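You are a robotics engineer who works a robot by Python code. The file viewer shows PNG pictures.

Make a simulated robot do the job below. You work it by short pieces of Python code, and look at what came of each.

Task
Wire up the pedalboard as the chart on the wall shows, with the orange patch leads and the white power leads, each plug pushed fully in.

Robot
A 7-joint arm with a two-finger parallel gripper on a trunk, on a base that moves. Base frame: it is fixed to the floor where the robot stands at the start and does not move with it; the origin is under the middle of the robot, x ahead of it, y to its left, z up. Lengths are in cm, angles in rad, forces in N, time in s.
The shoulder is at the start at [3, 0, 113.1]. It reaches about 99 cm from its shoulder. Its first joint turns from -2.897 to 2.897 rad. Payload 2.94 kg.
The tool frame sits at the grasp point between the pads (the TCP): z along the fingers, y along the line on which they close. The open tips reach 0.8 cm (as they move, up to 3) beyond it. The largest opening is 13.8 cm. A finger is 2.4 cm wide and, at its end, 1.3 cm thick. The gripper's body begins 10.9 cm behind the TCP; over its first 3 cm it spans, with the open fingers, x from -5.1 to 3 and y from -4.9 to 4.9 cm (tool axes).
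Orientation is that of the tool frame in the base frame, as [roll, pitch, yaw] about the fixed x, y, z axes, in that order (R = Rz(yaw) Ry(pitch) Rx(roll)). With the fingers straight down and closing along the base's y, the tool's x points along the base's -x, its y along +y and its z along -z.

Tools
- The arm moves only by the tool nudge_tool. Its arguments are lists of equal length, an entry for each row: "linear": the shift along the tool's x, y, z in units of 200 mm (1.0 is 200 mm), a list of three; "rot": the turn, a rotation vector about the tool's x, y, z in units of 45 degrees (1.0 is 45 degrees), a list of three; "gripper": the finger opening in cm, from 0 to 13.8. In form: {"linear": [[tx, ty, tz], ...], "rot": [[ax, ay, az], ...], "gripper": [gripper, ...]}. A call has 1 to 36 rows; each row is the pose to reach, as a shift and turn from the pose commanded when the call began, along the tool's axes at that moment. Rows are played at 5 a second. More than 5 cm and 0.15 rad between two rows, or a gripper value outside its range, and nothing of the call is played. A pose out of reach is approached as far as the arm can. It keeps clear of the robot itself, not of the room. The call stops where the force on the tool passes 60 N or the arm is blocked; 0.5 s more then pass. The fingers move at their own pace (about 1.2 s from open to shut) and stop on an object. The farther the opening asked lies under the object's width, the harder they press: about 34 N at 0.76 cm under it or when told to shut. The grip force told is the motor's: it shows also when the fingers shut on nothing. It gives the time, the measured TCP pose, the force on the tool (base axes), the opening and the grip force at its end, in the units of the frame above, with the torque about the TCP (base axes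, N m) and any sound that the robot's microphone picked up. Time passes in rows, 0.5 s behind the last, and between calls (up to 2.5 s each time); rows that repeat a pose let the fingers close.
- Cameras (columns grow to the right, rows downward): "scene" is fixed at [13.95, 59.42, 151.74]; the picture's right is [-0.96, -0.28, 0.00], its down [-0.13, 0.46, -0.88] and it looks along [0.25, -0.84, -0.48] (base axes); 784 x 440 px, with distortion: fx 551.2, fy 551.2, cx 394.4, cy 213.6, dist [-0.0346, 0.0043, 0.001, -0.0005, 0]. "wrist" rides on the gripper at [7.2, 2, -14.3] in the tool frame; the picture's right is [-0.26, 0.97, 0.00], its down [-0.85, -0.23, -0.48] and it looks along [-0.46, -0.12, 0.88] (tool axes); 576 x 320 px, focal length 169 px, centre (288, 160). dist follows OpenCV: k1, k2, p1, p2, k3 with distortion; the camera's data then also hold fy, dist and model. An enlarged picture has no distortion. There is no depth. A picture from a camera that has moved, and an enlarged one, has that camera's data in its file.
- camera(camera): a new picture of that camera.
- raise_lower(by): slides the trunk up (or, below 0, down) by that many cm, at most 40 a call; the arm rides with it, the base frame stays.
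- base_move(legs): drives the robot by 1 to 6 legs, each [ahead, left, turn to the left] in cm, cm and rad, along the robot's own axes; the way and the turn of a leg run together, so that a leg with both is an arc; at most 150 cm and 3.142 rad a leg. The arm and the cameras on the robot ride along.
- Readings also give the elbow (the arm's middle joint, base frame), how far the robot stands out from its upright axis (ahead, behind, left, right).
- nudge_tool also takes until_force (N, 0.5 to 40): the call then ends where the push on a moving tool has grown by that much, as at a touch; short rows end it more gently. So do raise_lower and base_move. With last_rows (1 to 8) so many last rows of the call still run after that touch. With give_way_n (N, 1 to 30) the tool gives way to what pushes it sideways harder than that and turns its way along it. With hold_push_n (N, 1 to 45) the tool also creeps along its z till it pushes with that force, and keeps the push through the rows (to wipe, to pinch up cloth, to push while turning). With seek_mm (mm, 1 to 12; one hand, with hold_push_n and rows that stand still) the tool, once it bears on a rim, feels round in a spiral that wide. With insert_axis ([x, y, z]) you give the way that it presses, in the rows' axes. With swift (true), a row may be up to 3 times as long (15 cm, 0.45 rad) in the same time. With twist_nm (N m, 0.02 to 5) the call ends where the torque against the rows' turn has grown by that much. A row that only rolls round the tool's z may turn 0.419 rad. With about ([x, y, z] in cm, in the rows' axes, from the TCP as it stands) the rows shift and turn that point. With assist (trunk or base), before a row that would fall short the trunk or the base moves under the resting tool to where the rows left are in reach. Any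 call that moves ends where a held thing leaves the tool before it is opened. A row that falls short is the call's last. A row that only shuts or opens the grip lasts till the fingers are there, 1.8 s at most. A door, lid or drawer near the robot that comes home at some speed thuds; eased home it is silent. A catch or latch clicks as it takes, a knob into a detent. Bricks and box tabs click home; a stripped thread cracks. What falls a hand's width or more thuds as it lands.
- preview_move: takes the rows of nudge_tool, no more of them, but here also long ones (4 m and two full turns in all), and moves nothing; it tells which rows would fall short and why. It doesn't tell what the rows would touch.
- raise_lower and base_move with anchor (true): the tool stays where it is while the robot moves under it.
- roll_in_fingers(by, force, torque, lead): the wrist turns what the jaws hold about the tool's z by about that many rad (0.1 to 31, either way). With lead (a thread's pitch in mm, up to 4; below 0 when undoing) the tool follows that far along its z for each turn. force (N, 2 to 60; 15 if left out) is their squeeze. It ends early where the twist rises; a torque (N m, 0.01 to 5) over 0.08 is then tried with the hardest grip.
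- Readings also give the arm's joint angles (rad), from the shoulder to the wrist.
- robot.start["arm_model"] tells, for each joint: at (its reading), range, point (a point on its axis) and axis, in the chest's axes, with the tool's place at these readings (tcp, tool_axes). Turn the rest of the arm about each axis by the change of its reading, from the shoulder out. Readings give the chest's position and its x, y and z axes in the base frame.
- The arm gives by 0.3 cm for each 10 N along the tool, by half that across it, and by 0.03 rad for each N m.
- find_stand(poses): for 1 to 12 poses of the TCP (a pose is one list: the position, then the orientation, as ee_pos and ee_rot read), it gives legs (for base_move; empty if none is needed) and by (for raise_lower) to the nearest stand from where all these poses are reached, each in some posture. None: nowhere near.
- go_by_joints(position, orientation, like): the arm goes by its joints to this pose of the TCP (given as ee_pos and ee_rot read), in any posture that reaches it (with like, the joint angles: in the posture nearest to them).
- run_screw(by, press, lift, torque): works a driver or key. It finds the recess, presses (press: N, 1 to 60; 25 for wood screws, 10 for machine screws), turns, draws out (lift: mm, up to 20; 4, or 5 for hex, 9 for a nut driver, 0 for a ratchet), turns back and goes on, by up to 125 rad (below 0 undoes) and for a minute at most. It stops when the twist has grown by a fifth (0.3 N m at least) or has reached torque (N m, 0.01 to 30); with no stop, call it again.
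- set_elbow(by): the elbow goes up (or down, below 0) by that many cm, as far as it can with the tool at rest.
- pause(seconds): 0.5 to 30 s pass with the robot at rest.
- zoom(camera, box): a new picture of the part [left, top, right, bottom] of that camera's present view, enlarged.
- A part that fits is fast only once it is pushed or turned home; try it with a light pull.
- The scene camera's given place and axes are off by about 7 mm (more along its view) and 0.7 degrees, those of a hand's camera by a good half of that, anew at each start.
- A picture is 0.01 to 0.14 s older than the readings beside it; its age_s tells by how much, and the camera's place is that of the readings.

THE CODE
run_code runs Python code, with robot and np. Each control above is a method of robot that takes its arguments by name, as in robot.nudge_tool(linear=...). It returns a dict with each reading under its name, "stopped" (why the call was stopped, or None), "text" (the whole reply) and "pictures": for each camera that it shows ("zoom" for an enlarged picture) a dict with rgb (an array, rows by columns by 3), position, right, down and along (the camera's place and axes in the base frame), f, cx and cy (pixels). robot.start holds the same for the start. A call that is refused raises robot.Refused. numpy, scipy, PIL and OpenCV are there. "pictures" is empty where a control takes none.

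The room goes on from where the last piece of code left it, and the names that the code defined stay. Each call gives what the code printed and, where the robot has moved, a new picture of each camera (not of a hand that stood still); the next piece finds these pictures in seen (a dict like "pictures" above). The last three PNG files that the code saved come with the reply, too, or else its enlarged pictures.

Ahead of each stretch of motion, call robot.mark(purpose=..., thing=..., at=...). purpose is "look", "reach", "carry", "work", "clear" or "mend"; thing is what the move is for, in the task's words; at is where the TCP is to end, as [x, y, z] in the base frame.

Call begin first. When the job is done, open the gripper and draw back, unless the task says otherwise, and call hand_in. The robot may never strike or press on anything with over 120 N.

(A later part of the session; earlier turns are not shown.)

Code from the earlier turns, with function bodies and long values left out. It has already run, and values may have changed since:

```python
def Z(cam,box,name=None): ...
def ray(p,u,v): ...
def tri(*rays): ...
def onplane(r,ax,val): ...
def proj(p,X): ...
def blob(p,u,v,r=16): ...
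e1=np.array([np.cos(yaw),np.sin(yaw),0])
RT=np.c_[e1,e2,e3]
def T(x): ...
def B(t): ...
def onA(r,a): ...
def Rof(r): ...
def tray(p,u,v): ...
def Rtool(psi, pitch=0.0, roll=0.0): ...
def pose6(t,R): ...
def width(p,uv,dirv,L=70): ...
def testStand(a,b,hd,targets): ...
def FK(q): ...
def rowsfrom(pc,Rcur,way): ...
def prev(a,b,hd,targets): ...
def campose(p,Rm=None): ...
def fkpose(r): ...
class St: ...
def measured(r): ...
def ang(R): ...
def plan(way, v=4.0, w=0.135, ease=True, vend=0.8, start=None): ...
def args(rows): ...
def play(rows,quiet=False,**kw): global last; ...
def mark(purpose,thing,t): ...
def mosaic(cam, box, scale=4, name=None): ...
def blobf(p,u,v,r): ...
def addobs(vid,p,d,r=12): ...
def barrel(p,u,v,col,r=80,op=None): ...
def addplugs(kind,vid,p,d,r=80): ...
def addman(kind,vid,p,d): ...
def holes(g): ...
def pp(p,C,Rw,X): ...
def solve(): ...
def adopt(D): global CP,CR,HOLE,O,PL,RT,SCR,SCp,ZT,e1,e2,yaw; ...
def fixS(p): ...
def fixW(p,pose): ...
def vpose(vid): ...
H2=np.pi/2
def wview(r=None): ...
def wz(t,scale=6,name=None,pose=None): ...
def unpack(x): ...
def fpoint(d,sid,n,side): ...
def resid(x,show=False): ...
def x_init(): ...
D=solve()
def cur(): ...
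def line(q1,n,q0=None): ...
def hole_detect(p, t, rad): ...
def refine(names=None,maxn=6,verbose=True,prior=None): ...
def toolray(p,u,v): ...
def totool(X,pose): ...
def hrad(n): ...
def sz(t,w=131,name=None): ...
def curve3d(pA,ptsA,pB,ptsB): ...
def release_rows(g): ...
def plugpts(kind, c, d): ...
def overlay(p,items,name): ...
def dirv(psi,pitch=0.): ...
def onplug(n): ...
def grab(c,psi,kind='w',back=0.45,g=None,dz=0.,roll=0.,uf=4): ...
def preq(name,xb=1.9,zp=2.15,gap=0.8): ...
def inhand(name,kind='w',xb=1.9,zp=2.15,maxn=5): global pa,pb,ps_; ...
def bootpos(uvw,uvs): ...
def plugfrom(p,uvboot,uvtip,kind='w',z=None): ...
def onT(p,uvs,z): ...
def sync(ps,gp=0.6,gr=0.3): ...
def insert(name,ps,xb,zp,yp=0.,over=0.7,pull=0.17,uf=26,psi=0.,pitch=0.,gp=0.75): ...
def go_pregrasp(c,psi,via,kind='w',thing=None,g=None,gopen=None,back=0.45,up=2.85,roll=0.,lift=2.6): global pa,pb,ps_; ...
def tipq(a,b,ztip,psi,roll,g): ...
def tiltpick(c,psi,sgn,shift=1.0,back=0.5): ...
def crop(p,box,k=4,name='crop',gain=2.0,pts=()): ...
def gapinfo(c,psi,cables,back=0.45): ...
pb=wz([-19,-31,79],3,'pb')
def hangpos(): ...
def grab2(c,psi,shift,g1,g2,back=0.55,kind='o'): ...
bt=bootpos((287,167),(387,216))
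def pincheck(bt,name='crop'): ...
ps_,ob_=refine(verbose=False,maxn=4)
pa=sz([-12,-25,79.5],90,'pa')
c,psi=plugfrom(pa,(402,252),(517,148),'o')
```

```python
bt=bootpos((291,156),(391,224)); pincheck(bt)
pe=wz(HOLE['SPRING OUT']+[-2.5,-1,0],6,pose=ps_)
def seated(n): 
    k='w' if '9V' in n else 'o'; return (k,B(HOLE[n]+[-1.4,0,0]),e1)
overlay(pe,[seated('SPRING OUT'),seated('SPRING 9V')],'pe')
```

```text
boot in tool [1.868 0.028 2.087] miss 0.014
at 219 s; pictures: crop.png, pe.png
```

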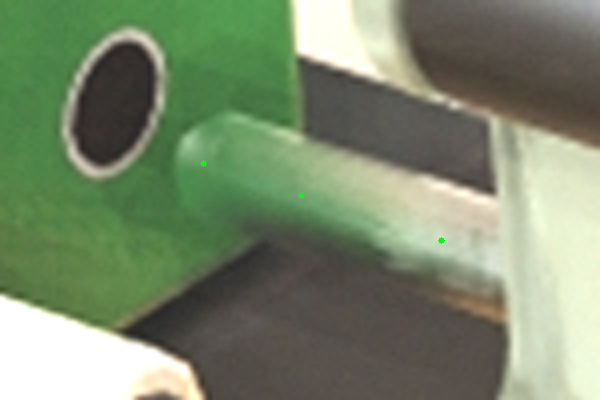

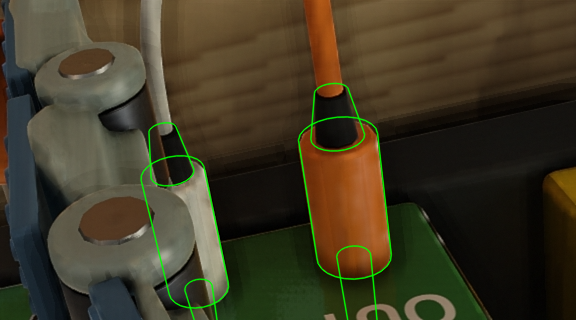

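```python
r=insert('SPRING IN',ps_,bt[0],2.07,gp=0.8)
ps_,ob_=refine(verbose=False,maxn=4)
pa=sz([-12.5,16,79.3],90,'pa'); pd_=sz([-18,0,80],240,'pd')
```

```text
t 222.8 n 17 stop None | cmd [ -2.062 -27.482  84.532   0.      0.      0.   ] meas [ -1.85  -27.632  84.6  ] [ 0.005  0.002 -0.002] | F [ 2.666  0.524 -1.2  ] M [ 0.047 -0.048  0.03 ] grip 1.38 33.5
    ['mean force: [2.79, -0.18, -1.55]', "joints allow a turn about the tool's z of: [4.014, -2.967]", 'heard: snap']
expected TCP a -1.8921673548678921
refined [ -1.9   -27.523  84.627] [ 0.005  0.002 -0.001] shift [-0.05   0.109  0.027] n 1 res 0.1 sd [0.047 0.045 0.073]
at 223 s; pictures: scene, wrist, pa.png, pd.png
```

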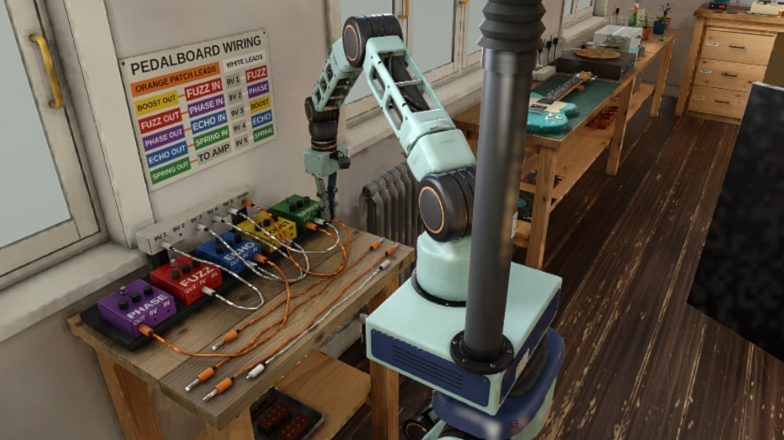

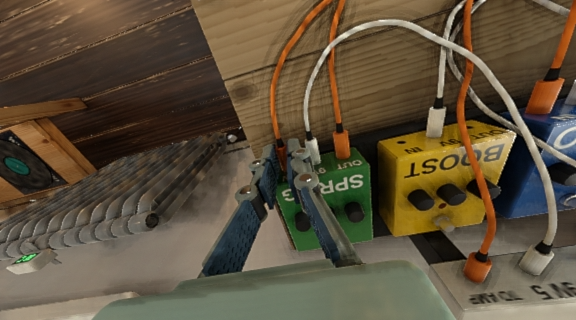

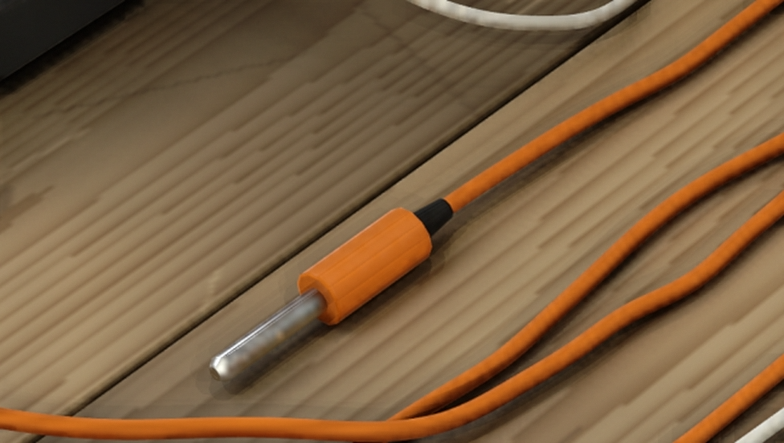

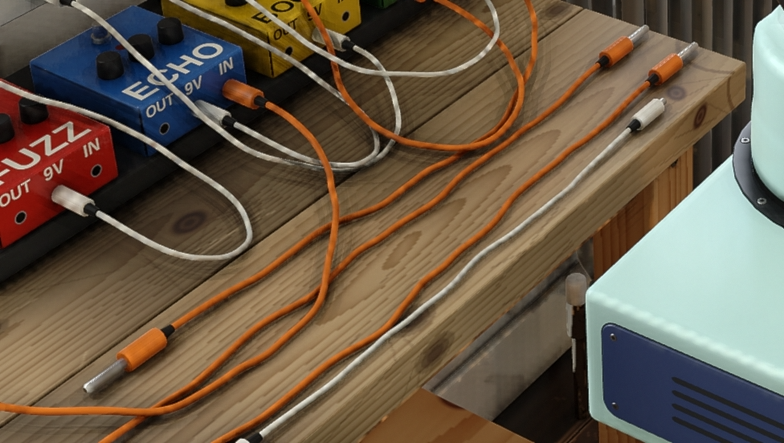

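```python
c,psi=plugfrom(pa,(450,206),(217,371),'o')
go_pregrasp(c,psi,[(-7,-21,91.5,0.3),(-11.5,-2,93,0.95),(-12.8,13.5,87.5,1.5)],kind='o',g=2.0,gopen=1.88,back=0.7,lift=3.2)
```

```text
plug [-12.857  17.196  79.001] psi 1.55 len 6.77
t 226.9 n 17 stop None | cmd [-12.871  16.496  83.911   1.55    0.      0.   ] meas [-12.81   16.356  83.79 ] [ 1.548 -0.004  0.004] | F [ 0.692 -0.202 -0.5  ] M [-0.007 -0.013  0.   ] grip 1.97 0.0
    ["joints allow a turn about the tool's z of: [5.061, -2.793]"]
refined [-12.83   16.499  83.88 ] [ 1.549 -0.004  0.003] shift [-0.02   0.142  0.09 ] n 3 res 0.3 sd [0.024 0.021 0.032]
at 227 s; pictures: scene, wrist, pb.png
```

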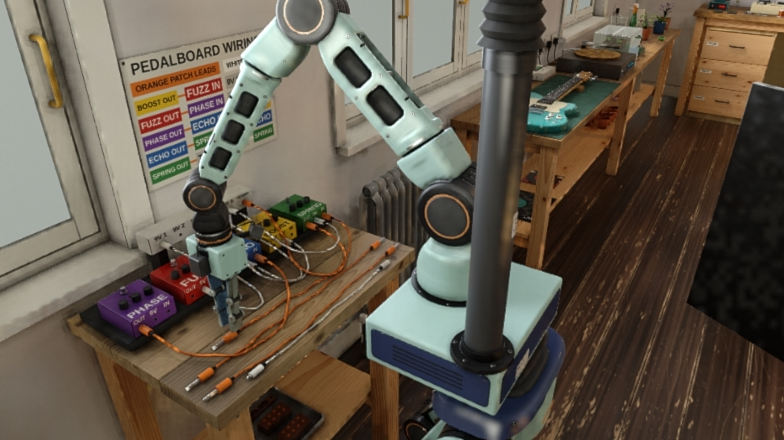

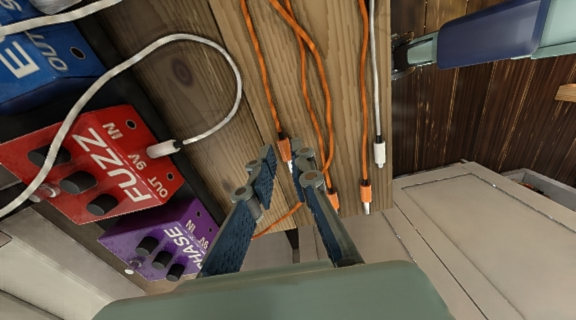

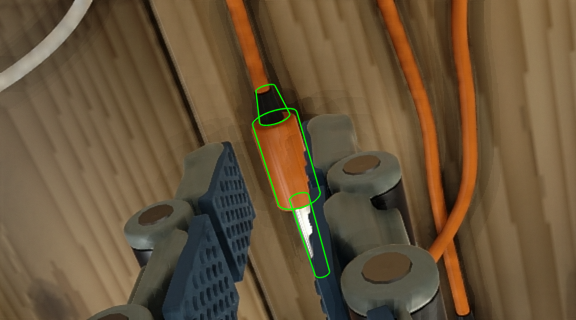

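```python
sync(ps_)
if grab(c+np.array([0,0.08,0]),psi,'o',back=0.7,dz=-0.03):
    tq=preq('ECHO OUT',xb=1.65,zp=2.05); mark('carry','orange patch lead to ECHO OUT',tq+[3.75,0,0,0,0,0,0])
    r=play(plan([(-12.9,16.2,83.6,1.5,0,0,0),(-12,11,88,0.9,0,0,0),(-9.5,5,87.8,0.28,0,0,0),(-7.2,3.2,85.2,0.02,0,0,0),tq],v=3.0))
    inhand('ECHO OUT','o',xb=1.65,zp=2.05)
    pe=wz([-2,2,84],3,'pe',pose=ps_)
```

```text
t 228.6 n 6 stop None | cmd [-12.871  16.576  81.031   1.55    0.      0.   ] meas [-12.942  16.608  81.03 ] [ 1.545 -0.003  0.003] | F [ 0.175 -0.889 -0.5  ] M [ 0.    0.   -0.02] grip 1.97 0.1
    ["joints allow a turn about the tool's z of: [5.061, -2.793]"]
grip 1.36 33.9 F [-0.537  0.041  0.3  ]
t 232.7 n 14 stop None | cmd [-5.86   3.097 84.512  0.     0.     0.   ] meas [-5.868  3.014 84.43 ] [ 0.003  0.004 -0.002] | F [-0.226 -0.281 -0.8  ] M [-0.019 -0.006 -0.01 ] grip 1.36 33.8
    ["joints allow a turn about the tool's z of: [3.84, -3.84]"]
refined [-5.809  3.045 84.517] [ 0.003  0.004 -0.002] shift [0.06  0.031 0.087] n 5 res 0.4 sd [0.01  0.014 0.014]
pred scene [395.758 220.369] wrist [287.587 157.241]
at 233 s; pictures: scene, wrist, pa.png, pb.png, pe.png
```

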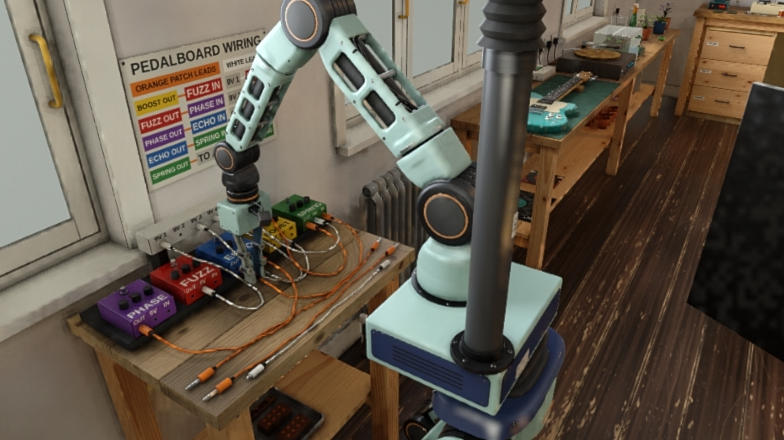

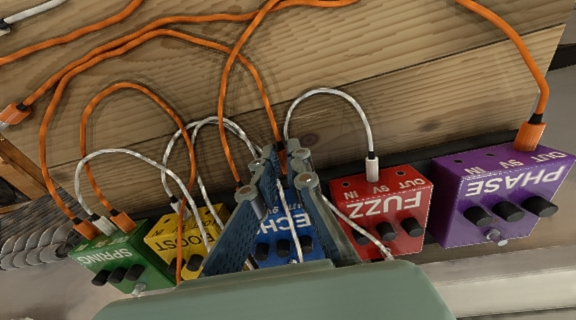

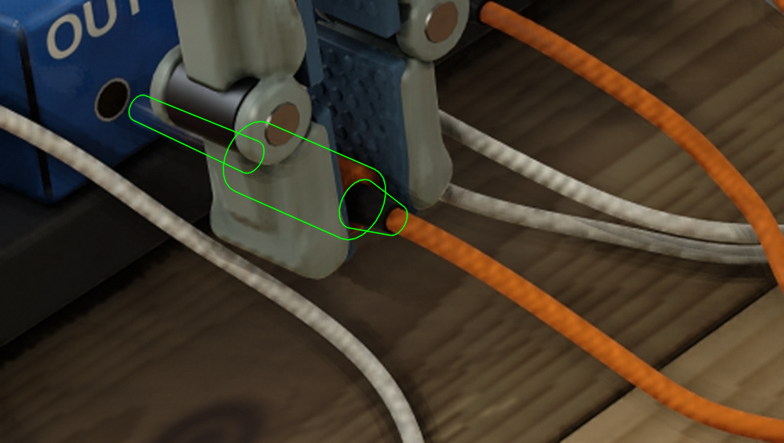

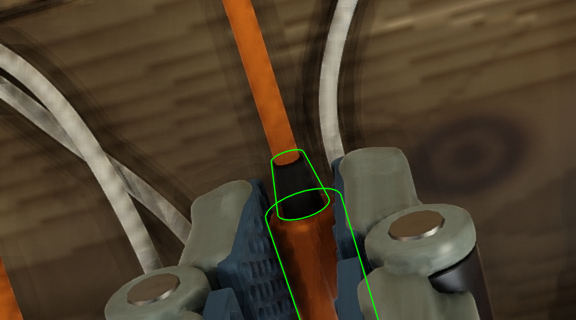

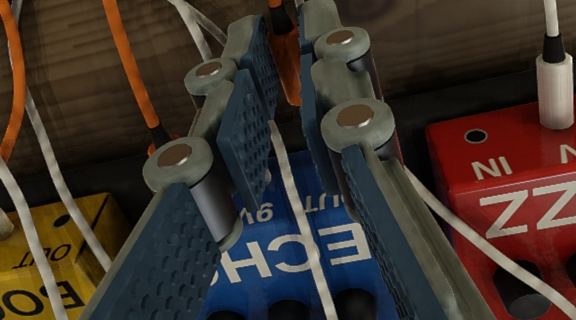

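```python
bt=bootpos((287,158),(396,220)); pincheck(bt)
```

```text
boot in tool [ 1.638 -0.015  2.055] miss 0.001
at 233 s; pictures: crop.png
```

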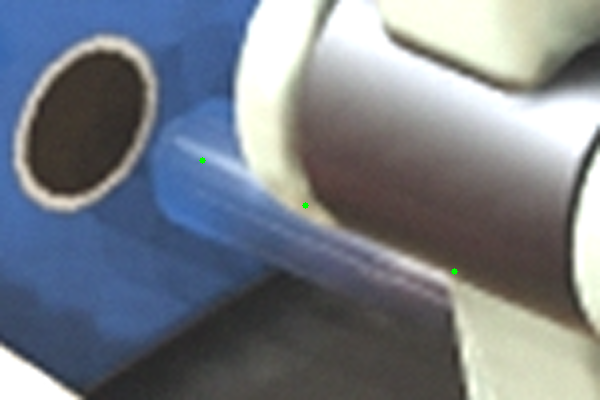

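```python
r=insert('ECHO OUT',ps_,bt[0],2.08,gp=0.6)
ps_,ob_=refine(verbose=False,maxn=4)
pa=sz([-20,-21,79.3],110,'pa'); pc_=sz([-21,22,79.3],120,'pc'); pd_=sz([-16,0,80],240,'pd')
```

```text
t 236.2 n 17 stop None | cmd [-2.292  3.097 84.542  0.     0.     0.   ] meas [-2.174  3.033 84.38 ] [ 0.003  0.004 -0.002] | F [ 2.349  0.529 -3.8  ] M [-0.043  0.102 -0.02 ] grip 1.36 33.9
    ['mean force: [2.05, -1.06, -3.64]', "joints allow a turn about the tool's z of: [3.665, -3.84]", 'heard: snap']
expected TCP a -2.1218239112998556
refined [-2.149  3.07  84.462] [ 0.002  0.004 -0.002] shift [0.025 0.037 0.082] n 4 res 0.3 sd [0.01  0.012 0.012]
at 236 s; pictures: scene, wrist, pa.png, pc.png, pd.png
```

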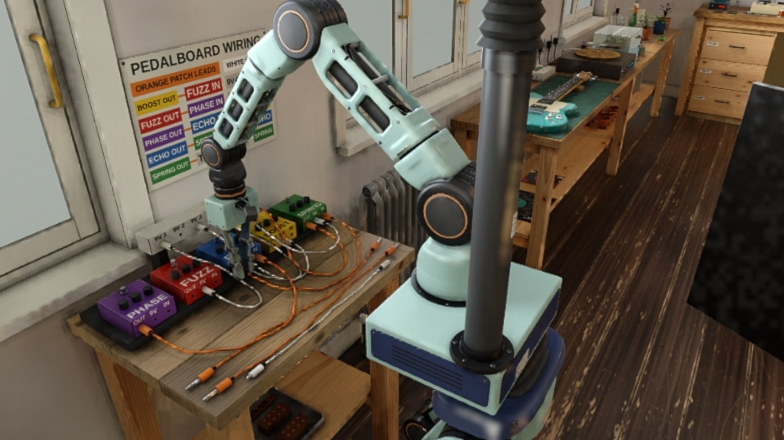

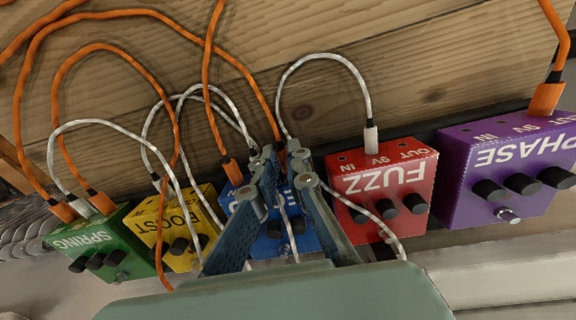

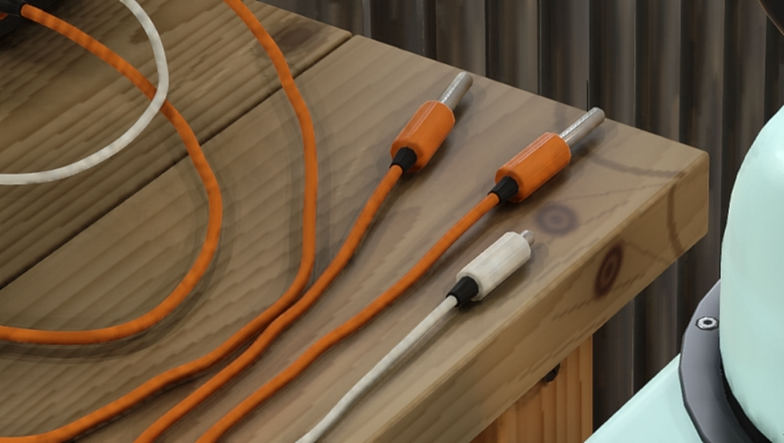

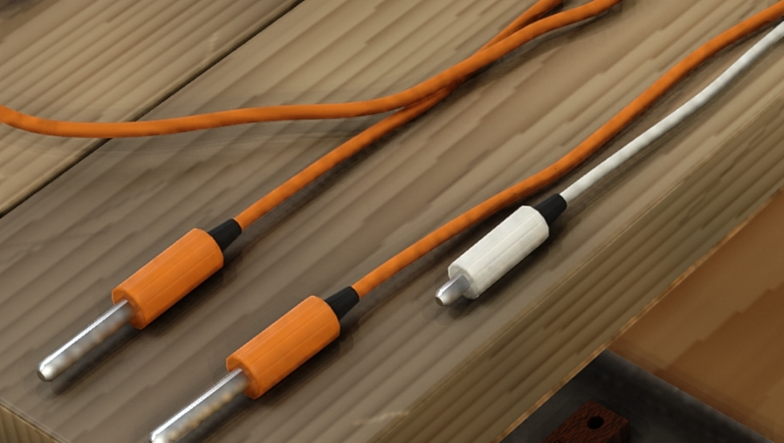

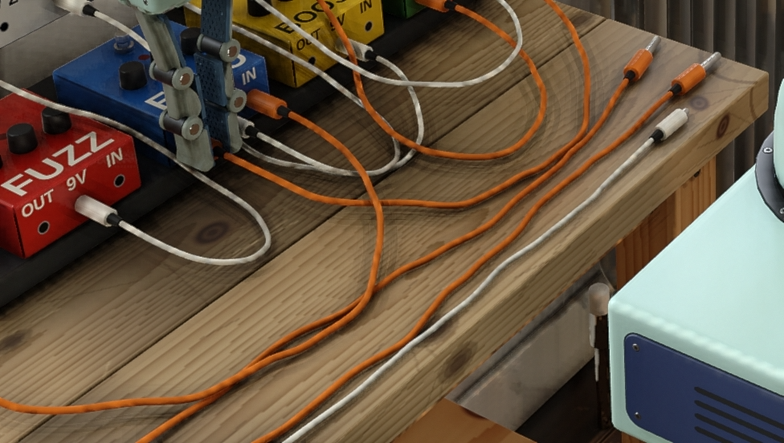

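```python
c,psi=plugfrom(pc_,(357,292),(153,440),'o'); print(plugfrom(pc_,(238,224),(44,374),'o'),plugfrom(pc_,(564,197),(441,299),'w'))
go_pregrasp(c,psi,[(-7,7,91.5,0.35),(-15,18,91.5,1.0),(-21,25.5,87.5,1.5)],kind='o',g=2.0,gopen=1.86,back=0.5,lift=3.5)
```

```text
plug [-21.837  26.854  79.001] psi 1.501 len 6.72
plug [-17.135  26.873  79.001] psi 1.578 len 6.76
plug [-24.088  20.922  78.901] psi 1.571 len 4.78
(array([-17.135,  26.873,  79.001]), np.float64(1.5775546459763288)) (array([-24.088,  20.922,  78.901]), np.float64(1.5706819878995537))
t 240.7 n 17 stop None | cmd [-21.872  26.355  83.911   1.501   0.      0.   ] meas [-21.944  26.2    83.82 ] [1.504 0.004 0.004] | F [-0.076 -0.758  0.7  ] M [ 0.001  0.032 -0.01 ] grip 1.93 0.1
    ["joints allow a turn about the tool's z of: [4.887, -3.142]"]
refined [-21.965  26.193  83.924] [1.505 0.002 0.003] shift [-0.021 -0.007  0.104] n 3 res 0.5 sd [0.038 0.036 0.046]
at 241 s; pictures: scene, wrist, pb.png
```

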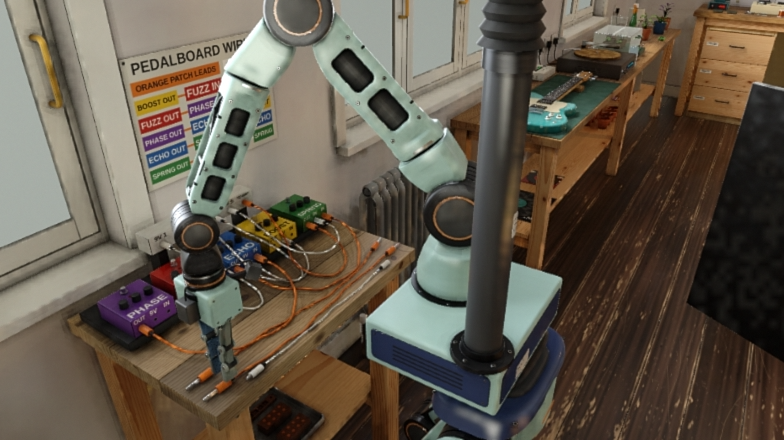

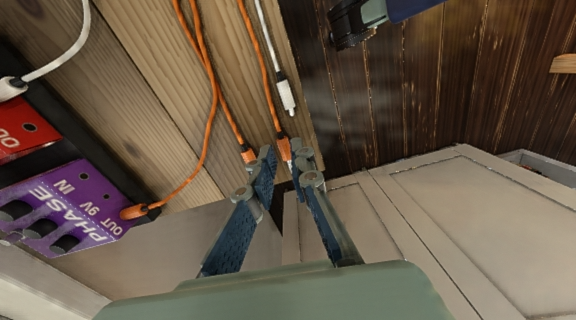

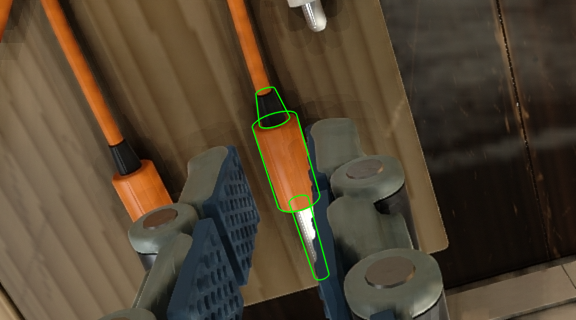

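```python
sync(ps_)
if grab(c+np.array([0,0.03,0]),psi,'o',back=0.5,dz=-0.03):
    tq=preq('FUZZ OUT',xb=1.85,zp=2.05); mark('carry','orange patch lead to FUZZ OUT',tq+[3.75,0,0,0,0,0,0])
    r=play(plan([(-21.3,26.6,84,1.5,0,0,0),(-15.5,25,92,1.3,0,0,0),(-8,20,95,0.8,0,0,0),(-6.5,16,89.5,0.2,0,0,0),(-6.3,15.3,85.4,0.02,0,0,0),tq],v=3.5))
    inhand('FUZZ OUT','o',xb=1.85,zp=2.05)
    pd_=sz([-18,-3,80],240,'pd')
```

```text
t 242.4 n 6 stop None | cmd [-21.872  26.385  81.031   1.501   0.      0.   ] meas [-21.891  26.499  80.88 ] [1.504 0.004 0.004] | F [ 0.395 -0.924 -0.9  ] M [ 0.022 -0.035 -0.02 ] grip 1.93 0.0
    ["joints allow a turn about the tool's z of: [4.887, -3.142]"]
grip 1.4 34.1 F [0.297 0.722 0.3  ]
t 246.7 n 16 stop None | cmd [-5.66  15.289 84.512  0.     0.     0.   ] meas [-5.604 15.341 84.47 ] [0.003 0.001 0.001] | F [-0.221  0.035 -0.7  ] M [ 0.01   0.035 -0.01 ] grip 1.4 33.7
    ["joints allow a turn about the tool's z of: [3.491, -4.014]"]
refined [-5.591 15.376 84.512] [0.003 0.001 0.001] shift [0.013 0.035 0.042] n 2 res 0.2 sd [0.049 0.022 0.059]
pred scene [400.538 217.001] wrist [290.217 158.696]
at 247 s; pictures: scene, wrist, pa.png, pb.png, pd.png
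```

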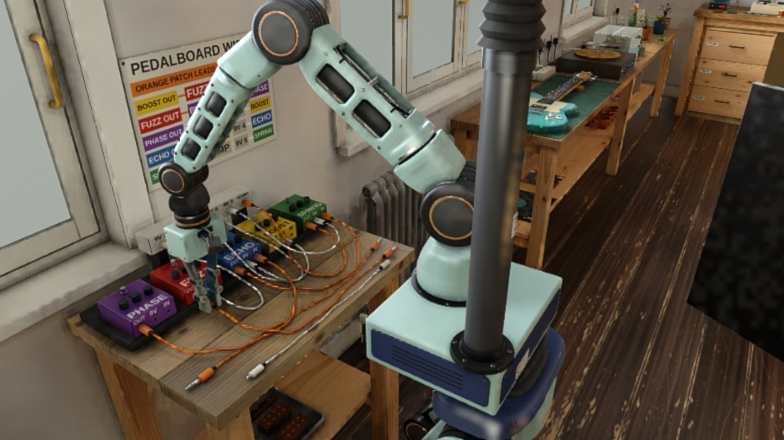

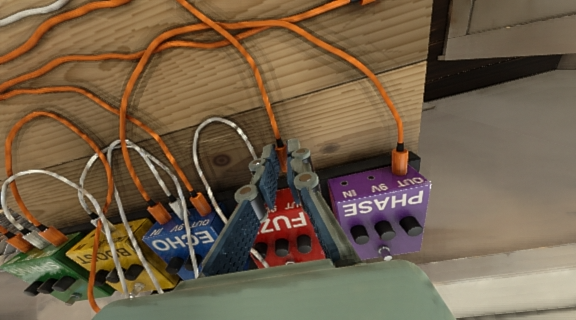

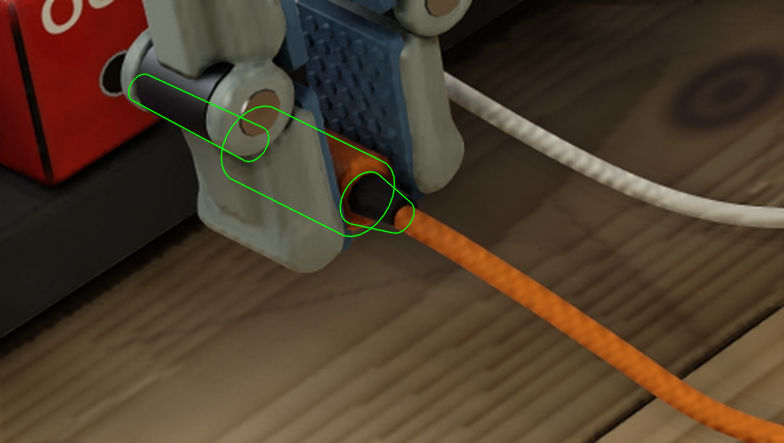

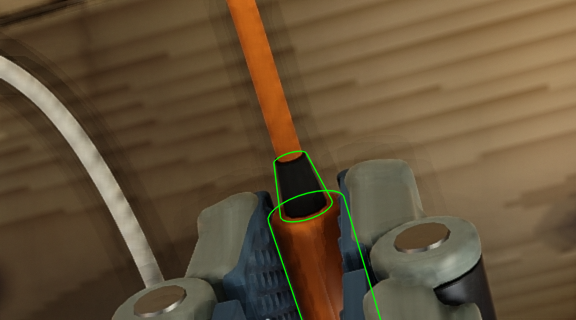

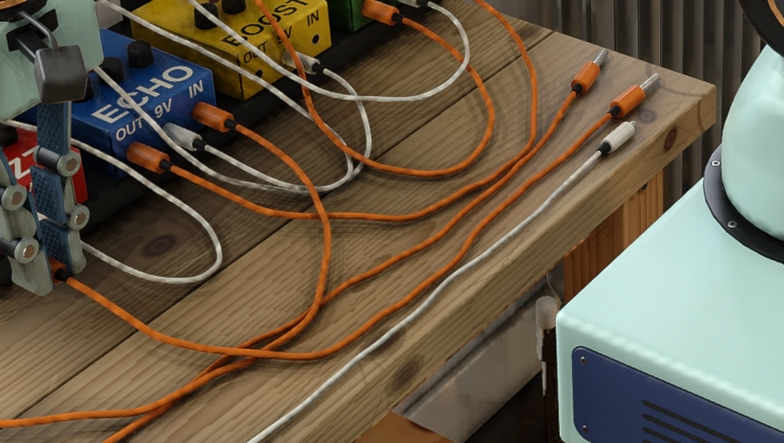

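```python
bt=bootpos((291,157),(402,217))
r=insert('FUZZ OUT',ps_,bt[0],bt[2]+0.03,gp=0.6)
ps_,ob_=refine(verbose=False,maxn=4)
pd_=sz([-21,-3,79],160,'pd'); pa=sz([-21,-22,79.3],90,'pa')
```

```text
boot in tool [1.894 0.017 2.022] miss 0.012
t 250.2 n 17 stop None | cmd [-2.036 15.289 84.514  0.     0.     0.   ] meas [-1.883 15.243 84.34 ] [-0.005  0.002  0.002] | F [ 3.148  0.99  -4.3  ] M [0.04  0.107 0.05 ] grip 1.4 33.1
    ['mean force: [3.53, 0.5, -4.2]', "joints allow a turn about the tool's z of: [3.491, -4.014]", 'heard: snap']
expected TCP a -1.865924010358412
refined [-1.88  15.287 84.484] [-0.005  0.002  0.002] shift [0.004 0.044 0.144] n 3 res 0.4 sd [0.014 0.012 0.02 ]
at 250 s; pictures: scene, wrist, pd.png, pa.png
```

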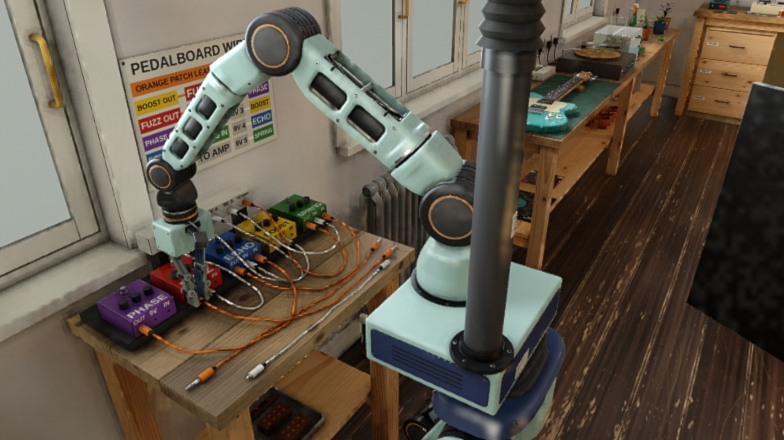

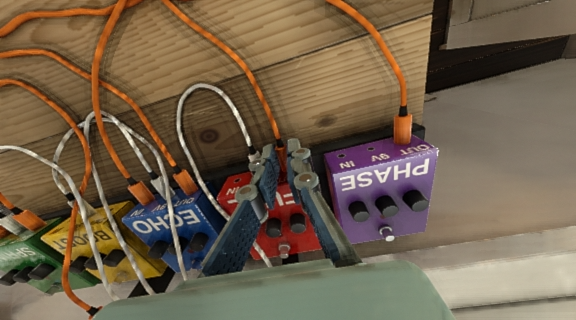

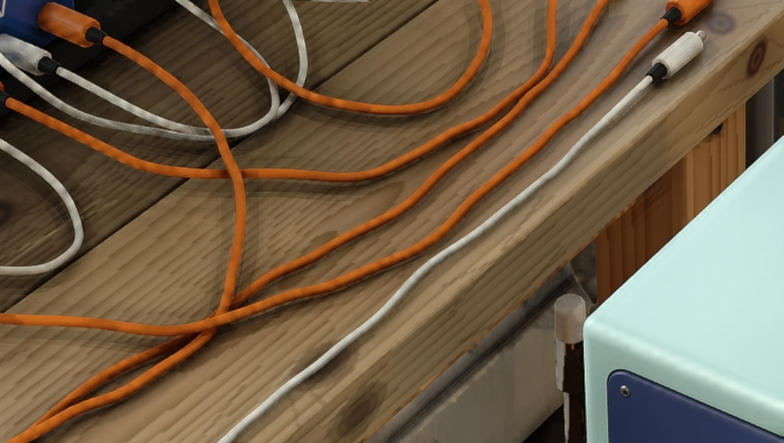

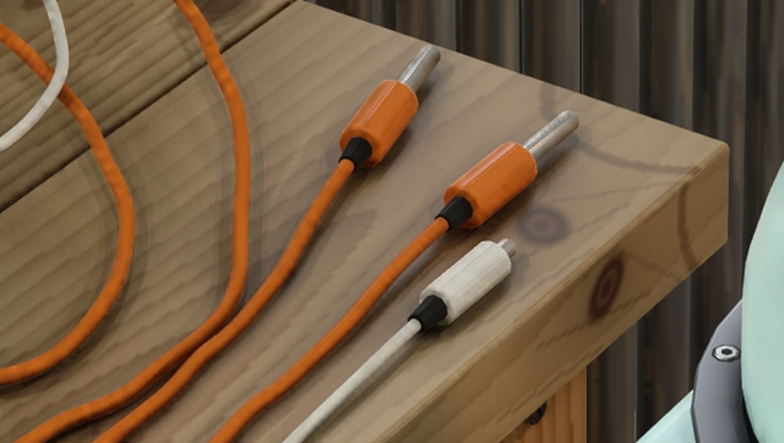

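```python
print('O5',onT(pd_,[(270,301),(320,287),(370,268),(425,243),(460,211),(510,168),(560,124)],ZT+0.27))
print('W5',onT(pd_,[(260,407),(320,363),(380,315),(430,264),(490,223),(550,174),(600,124)],ZT+0.22))
print('O4',onT(pd_,[(250,292),(320,253),(400,207),(460,156),(520,108)],ZT+0.27))
cO5,pO5=plugfrom(pa,(443,223),(573,118),'o'); cO4,pO4=plugfrom(pa,(348,165),(432,50),'o'); cW,pW=plugfrom(pa,(415,324),(512,245),'w')
```

```text
O5 [[-19.801   3.906  78.571]
 [-20.978   2.     78.571]
 [-21.946  -0.204  78.571]
 [-22.848  -2.91   78.571]
 [-22.695  -5.611  78.571]
 [-22.597  -9.464  78.571]
 [-22.446 -13.572  78.571]]
W5 [[-24.003   9.244  78.521]
 [-24.252   5.808  78.521]
 [-24.34    2.01   78.521]
 [-23.932  -1.905  78.521]
 [-24.334  -5.692  78.521]
 [-24.385 -10.148  78.521]
 [-23.994 -14.661  78.521]]
O4 [[-18.662   3.913  78.571]
 [-19.408   0.177  78.571]
 [-20.231  -4.369  78.571]
 [-20.071  -8.953  78.571]
 [-20.054 -13.603  78.571]]
plug [-21.974 -25.467  79.001] psi -1.571 len 6.7
plug [-17.404 -26.447  79.001] psi -1.33 len 6.82
plug [-24.116 -21.006  78.901] psi -1.58 len 4.7
at 250 s; pictures: none, as the robot has not moved
```

```python
c=np.array([-24.09,20.95,ZT+0.6]);psi=H2
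go_pregrasp(c,psi,[(-8,16.5,90.5,0.35),(-17,19,90.5,1.05),(-23.3,20.3,87,1.52)],g=1.8,gopen=1.9,lift=3)
```

```text
t 254.5 n 16 stop None | cmd [-24.09   20.5    83.911   1.571   0.      0.   ] meas [-24.135  20.5    83.91 ] [ 1.567 -0.001  0.004] | F [ 0.518  0.687 -1.   ] M [ 0.089  0.017 -0.02 ] grip 1.81 0.1
    ["joints allow a turn about the tool's z of: [5.061, -3.142]"]
refined [-24.106  20.558  84.008] [ 1.568 -0.001  0.003] shift [0.029 0.058 0.098] n 2 res 0.2 sd [0.075 0.046 0.057]
at 255 s; pictures: scene, wrist, pb.png
```

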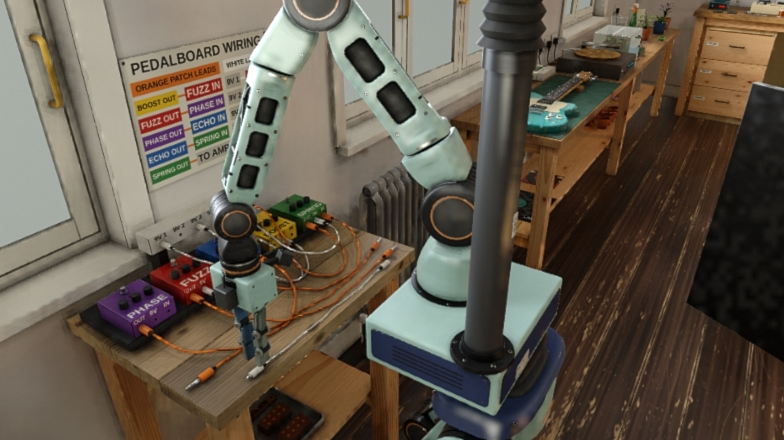

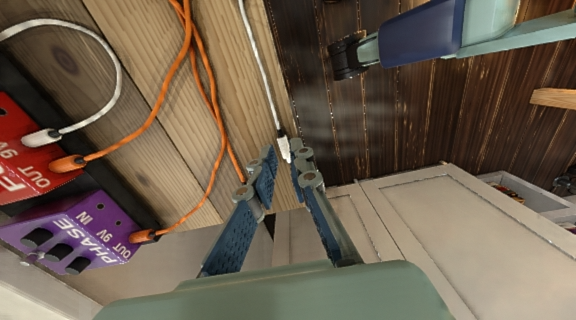

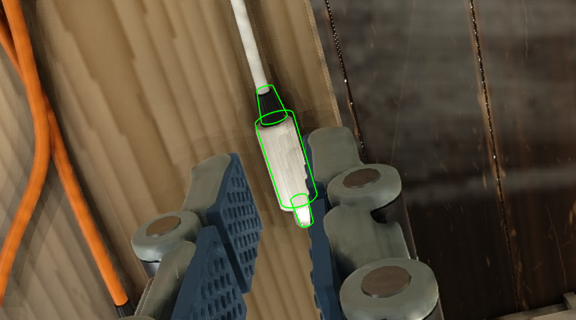

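```python
sync(ps_)
if grab(c+np.array([0,0.03,0]),psi,dz=-0.05):
    tq=preq('PHASE 9V',zp=2.12); mark('carry','white power lead to PHASE 9V',tq+[1.7,0,0,0,0,0,0])
    r=play(plan([(-24,21.5,83.3,H2,0,0,0),(-23.3,30,85.5,H2,0,0,0),(-22,37.5,89,1.5,0,0,0),(-15,35.5,90,1.0,0,0,0),(-8.5,28.5,88.5,0.45,0,0,0),(-5.2,24.7,85.6,0.05,0,0,0),tq],v=3.3))
    inhand('PHASE 9V',zp=2.12)
    pd_=sz([-21,3,79],160,'pd')
```

```text
t 256.3 n 6 stop None | cmd [-24.09   20.53   81.011   1.571   0.      0.   ] meas [-24.045  20.581  80.96 ] [ 1.567 -0.001  0.004] | F [-0.436  0.387 -0.4  ] M [-0.013  0.007 -0.02 ] grip 1.81 0.1
    ["joints allow a turn about the tool's z of: [5.061, -3.142]"]
grip 1.17 33.6 F [ 0.722 -0.297  0.2  ]
t 261.4 n 19 stop None | cmd [-3.59  24.385 84.582  0.     0.     0.   ] meas [-3.614 24.28  84.36 ] [-0.002  0.001  0.001] | F [-0.185  0.256  0.7  ] M [ 0.025 -0.013  0.01 ] grip 1.21 33.9
    ["joints allow a turn about the tool's z of: [3.316, -4.189]"]
refined [-3.618 24.192 84.455] [-0.002  0.001  0.   ] shift [-0.004 -0.088  0.095] n 1 res 0.1 sd [0.052 0.073 0.068]
pred scene [408.177 213.5  ] wrist [289.601 160.565]
at 261 s; pictures: scene, wrist, pa.png, pb.png, pd.png
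```

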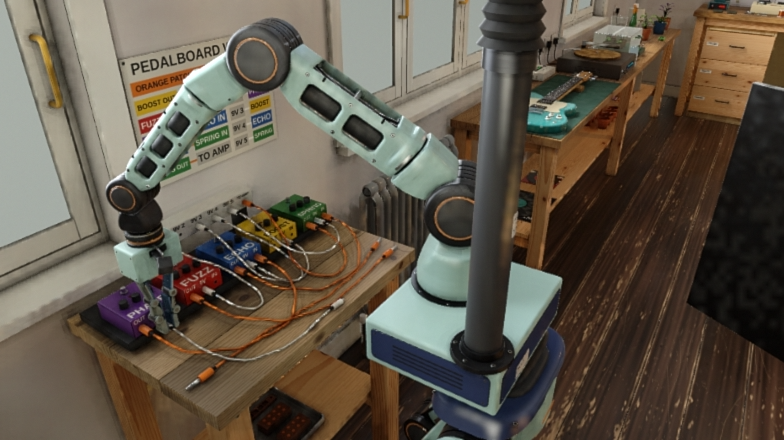

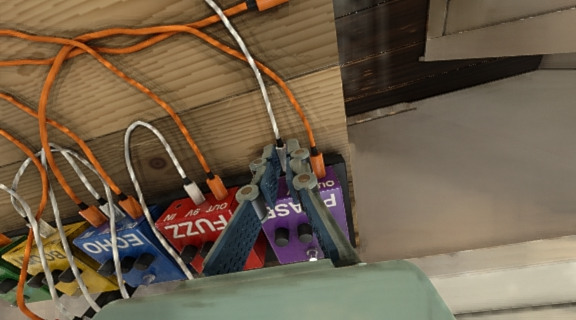

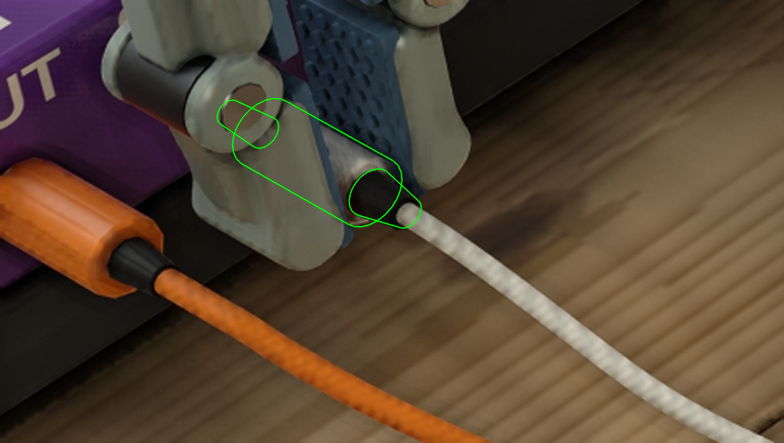

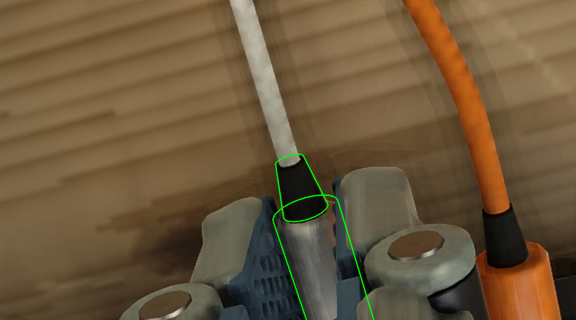

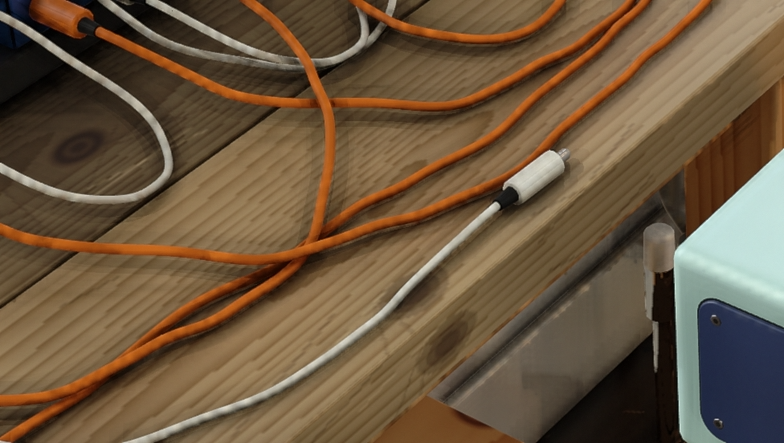

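```python
print('neighbour boot pred',proj(pb,B(HOLE['PHASE OUT']+[-3.76,0,0])),'seen (496,211); scene pred',proj(pa,B(HOLE['PHASE OUT']+[-3.76,0,0])),'seen (165,282)')
bt=bootpos((289.5,161),(408,213))
for n,side,uv in [('k1',1,(244,104))]:
    X=ps_[0]+ps_[1]@fpoint(D,'w',n,side); print(n,side,proj(pa,X)-uv)
```

```text
neighbour boot pred [499.12  207.988] seen (496,211); scene pred [166.77  280.141] seen (165,282)
boot in tool [ 1.895 -0.002  2.113] miss 0.0
k1 1 [0.13  7.489]
at 261 s; pictures: none, as the robot has not moved
```

```python
ps_=(ps_[0]+RT@np.array([0,0.05,0.05]),ps_[1])
r=insert('PHASE 9V',ps_,bt[0],bt[2]+0.03,gp=0.8)
ps_,ob_=refine(verbose=False,maxn=4)
pa=sz([-20,-24,79.3],90,'pa')
```

```text
t 264.1 n 13 stop None | cmd [-2.015 24.385 84.605  0.     0.     0.   ] meas [-1.938 24.283 84.44 ] [-0.002 -0.    -0.002] | F [ 0.695 -1.878 -1.8  ] M [-0.047  0.017 -0.08 ] grip 1.14 33.4
    ['mean force: [-0.05, -1.53, -3.03]', "joints allow a turn about the tool's z of: [3.142, -4.014]", 'heard: snap']
expected TCP a -1.8450368453410633
refined [-1.855 24.284 84.486] [-0.001  0.    -0.002] shift [0.083 0.001 0.046] n 1 res 0.2 sd [0.044 0.066 0.062]
at 264 s; pictures: scene, wrist, pa.png
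```

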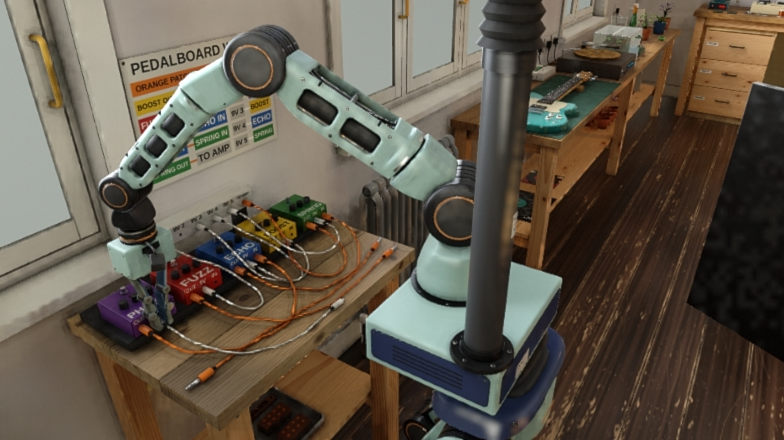

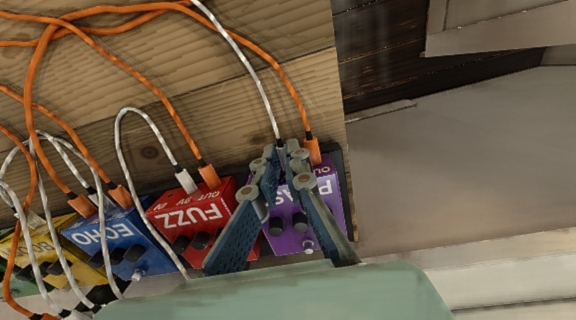

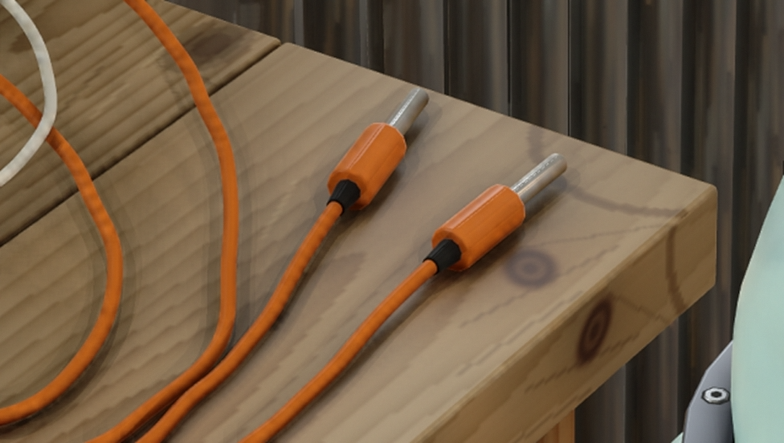

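```python
q=cur();q[0]-=0.2
r=play([q,q,q])
f=(np.array(r['mean force']) if 'mean force' in r else np.array(r['ft_force']))@RT; print(f)
c,psi=plugfrom(pa,(431,265),(562,160),'o')
if f[0]>1.2:
    go_pregrasp(c,psi,[(-9,17,92,-0.35),(-18,-4,93,-1.05),(-21.7,-22,87.5,-1.52)],kind='o',g=1.95,gopen=1.66,back=0.5,lift=3.2)
```

```text
t 264.8 n 3 stop None | cmd [-2.215 24.385 84.605 -0.    -0.     0.   ] meas [-1.957 24.277 84.43 ] [-0.001  0.003  0.001] | F [ 5.288 -1.482 -3.3  ] M [-0.016 -0.016 -0.05 ] grip 1.14 33.8
    ['mean force: [4.61, -3.34, -3.45]', "joints allow a turn about the tool's z of: [3.142, -4.014]"]
[ 5.4   -1.803 -3.45 ]
plug [-21.957 -25.494  79.001] psi -1.575 len 6.72
t 269.9 n 19 stop None | cmd [-21.955 -24.994  83.911  -1.575   0.      0.   ] meas [-21.965 -25.036  83.9  ] [-1.572  0.002 -0.002] | F [-0.845 -1.314 -0.1  ] M [-0.01  -0.003  0.02 ] grip 1.91 0.1
    ["joints allow a turn about the tool's z of: [3.142, -4.887]"]
refined [-21.965 -25.036  83.9  ] [-1.572  0.002 -0.002] shift [0. 0. 0.] n 0 res 0 sd [0.09 0.09 0.09]
at 270 s; pictures: scene, wrist, pb.png
```

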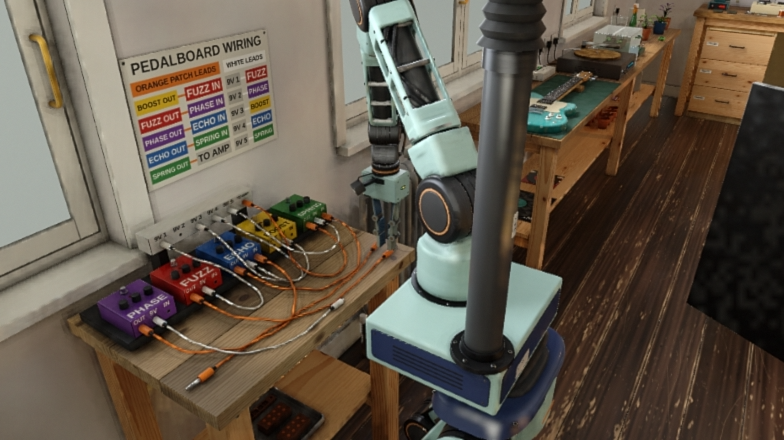

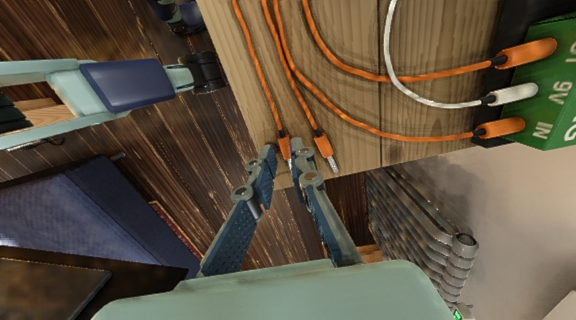

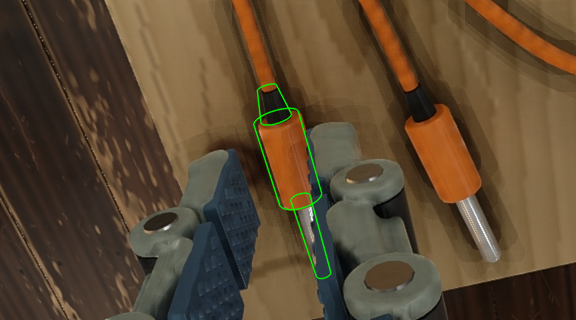

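```python
sync(ps_)
if grab(c+np.array([0,-0.05,0]),psi,'o',back=0.5,dz=-0.03):
    tq=preq('PHASE IN',xb=1.85,zp=2.05); mark('carry','orange patch lead to PHASE IN',tq+[3.75,0,0,0,0,0,0])
    rows=plan([(-21.5,-24.3,85,-1.55,0,0,0),(-18,-16,100,-1.35,0,0,0),(-13,0,113,-0.9,0,0,0),(-10,15,114,-0.35,0,0,0),(-9,21,103,-0.05,0,0,0),(-7.5,21.3,90,0,0,0,0),(-6.4,21.3,85.4,0,0,0,0),tq],v=4)
    print(len(rows),robot.preview_move(**args(rows))['text'])
    r=play(rows)
    inhand('PHASE IN','o',xb=1.85,zp=2.05)
    pd_=sz([-17,10,80],200,'pd')
```

```text
t 271.7 n 6 stop None | cmd [-21.955 -25.044  81.031  -1.575   0.      0.   ] meas [-21.913 -24.968  80.97 ] [-1.572  0.002 -0.002] | F [ 0.215 -0.352 -0.3  ] M [ 0.048  0.015 -0.05 ] grip 1.91 0.1
    ["joints allow a turn about the tool's z of: [3.142, -4.887]"]
grip 1.43 33.9 F [ 0.567 -0.136 -0.5  ]
26 every row is in reach
t 277.9 n 26 stop None | cmd [-5.66  21.288 84.512  0.     0.     0.   ] meas [-5.513 21.251 84.57 ] [-0.005  0.002 -0.003] | F [-0.011 -0.632 -0.4  ] M [-0.013  0.007  0.   ] grip 1.37 34.0
    ["joints allow a turn about the tool's z of: [3.316, -4.189]"]
refined [-5.511 21.32  84.509] [-0.005  0.002 -0.002] shift [ 0.002  0.069 -0.061] n 1 res 0.1 sd [0.055 0.06  0.065]
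pred scene [404.795 215.384] wrist [290.217 158.696]
at 278 s; pictures: scene, wrist, pa.png, pb.png, pd.png
```

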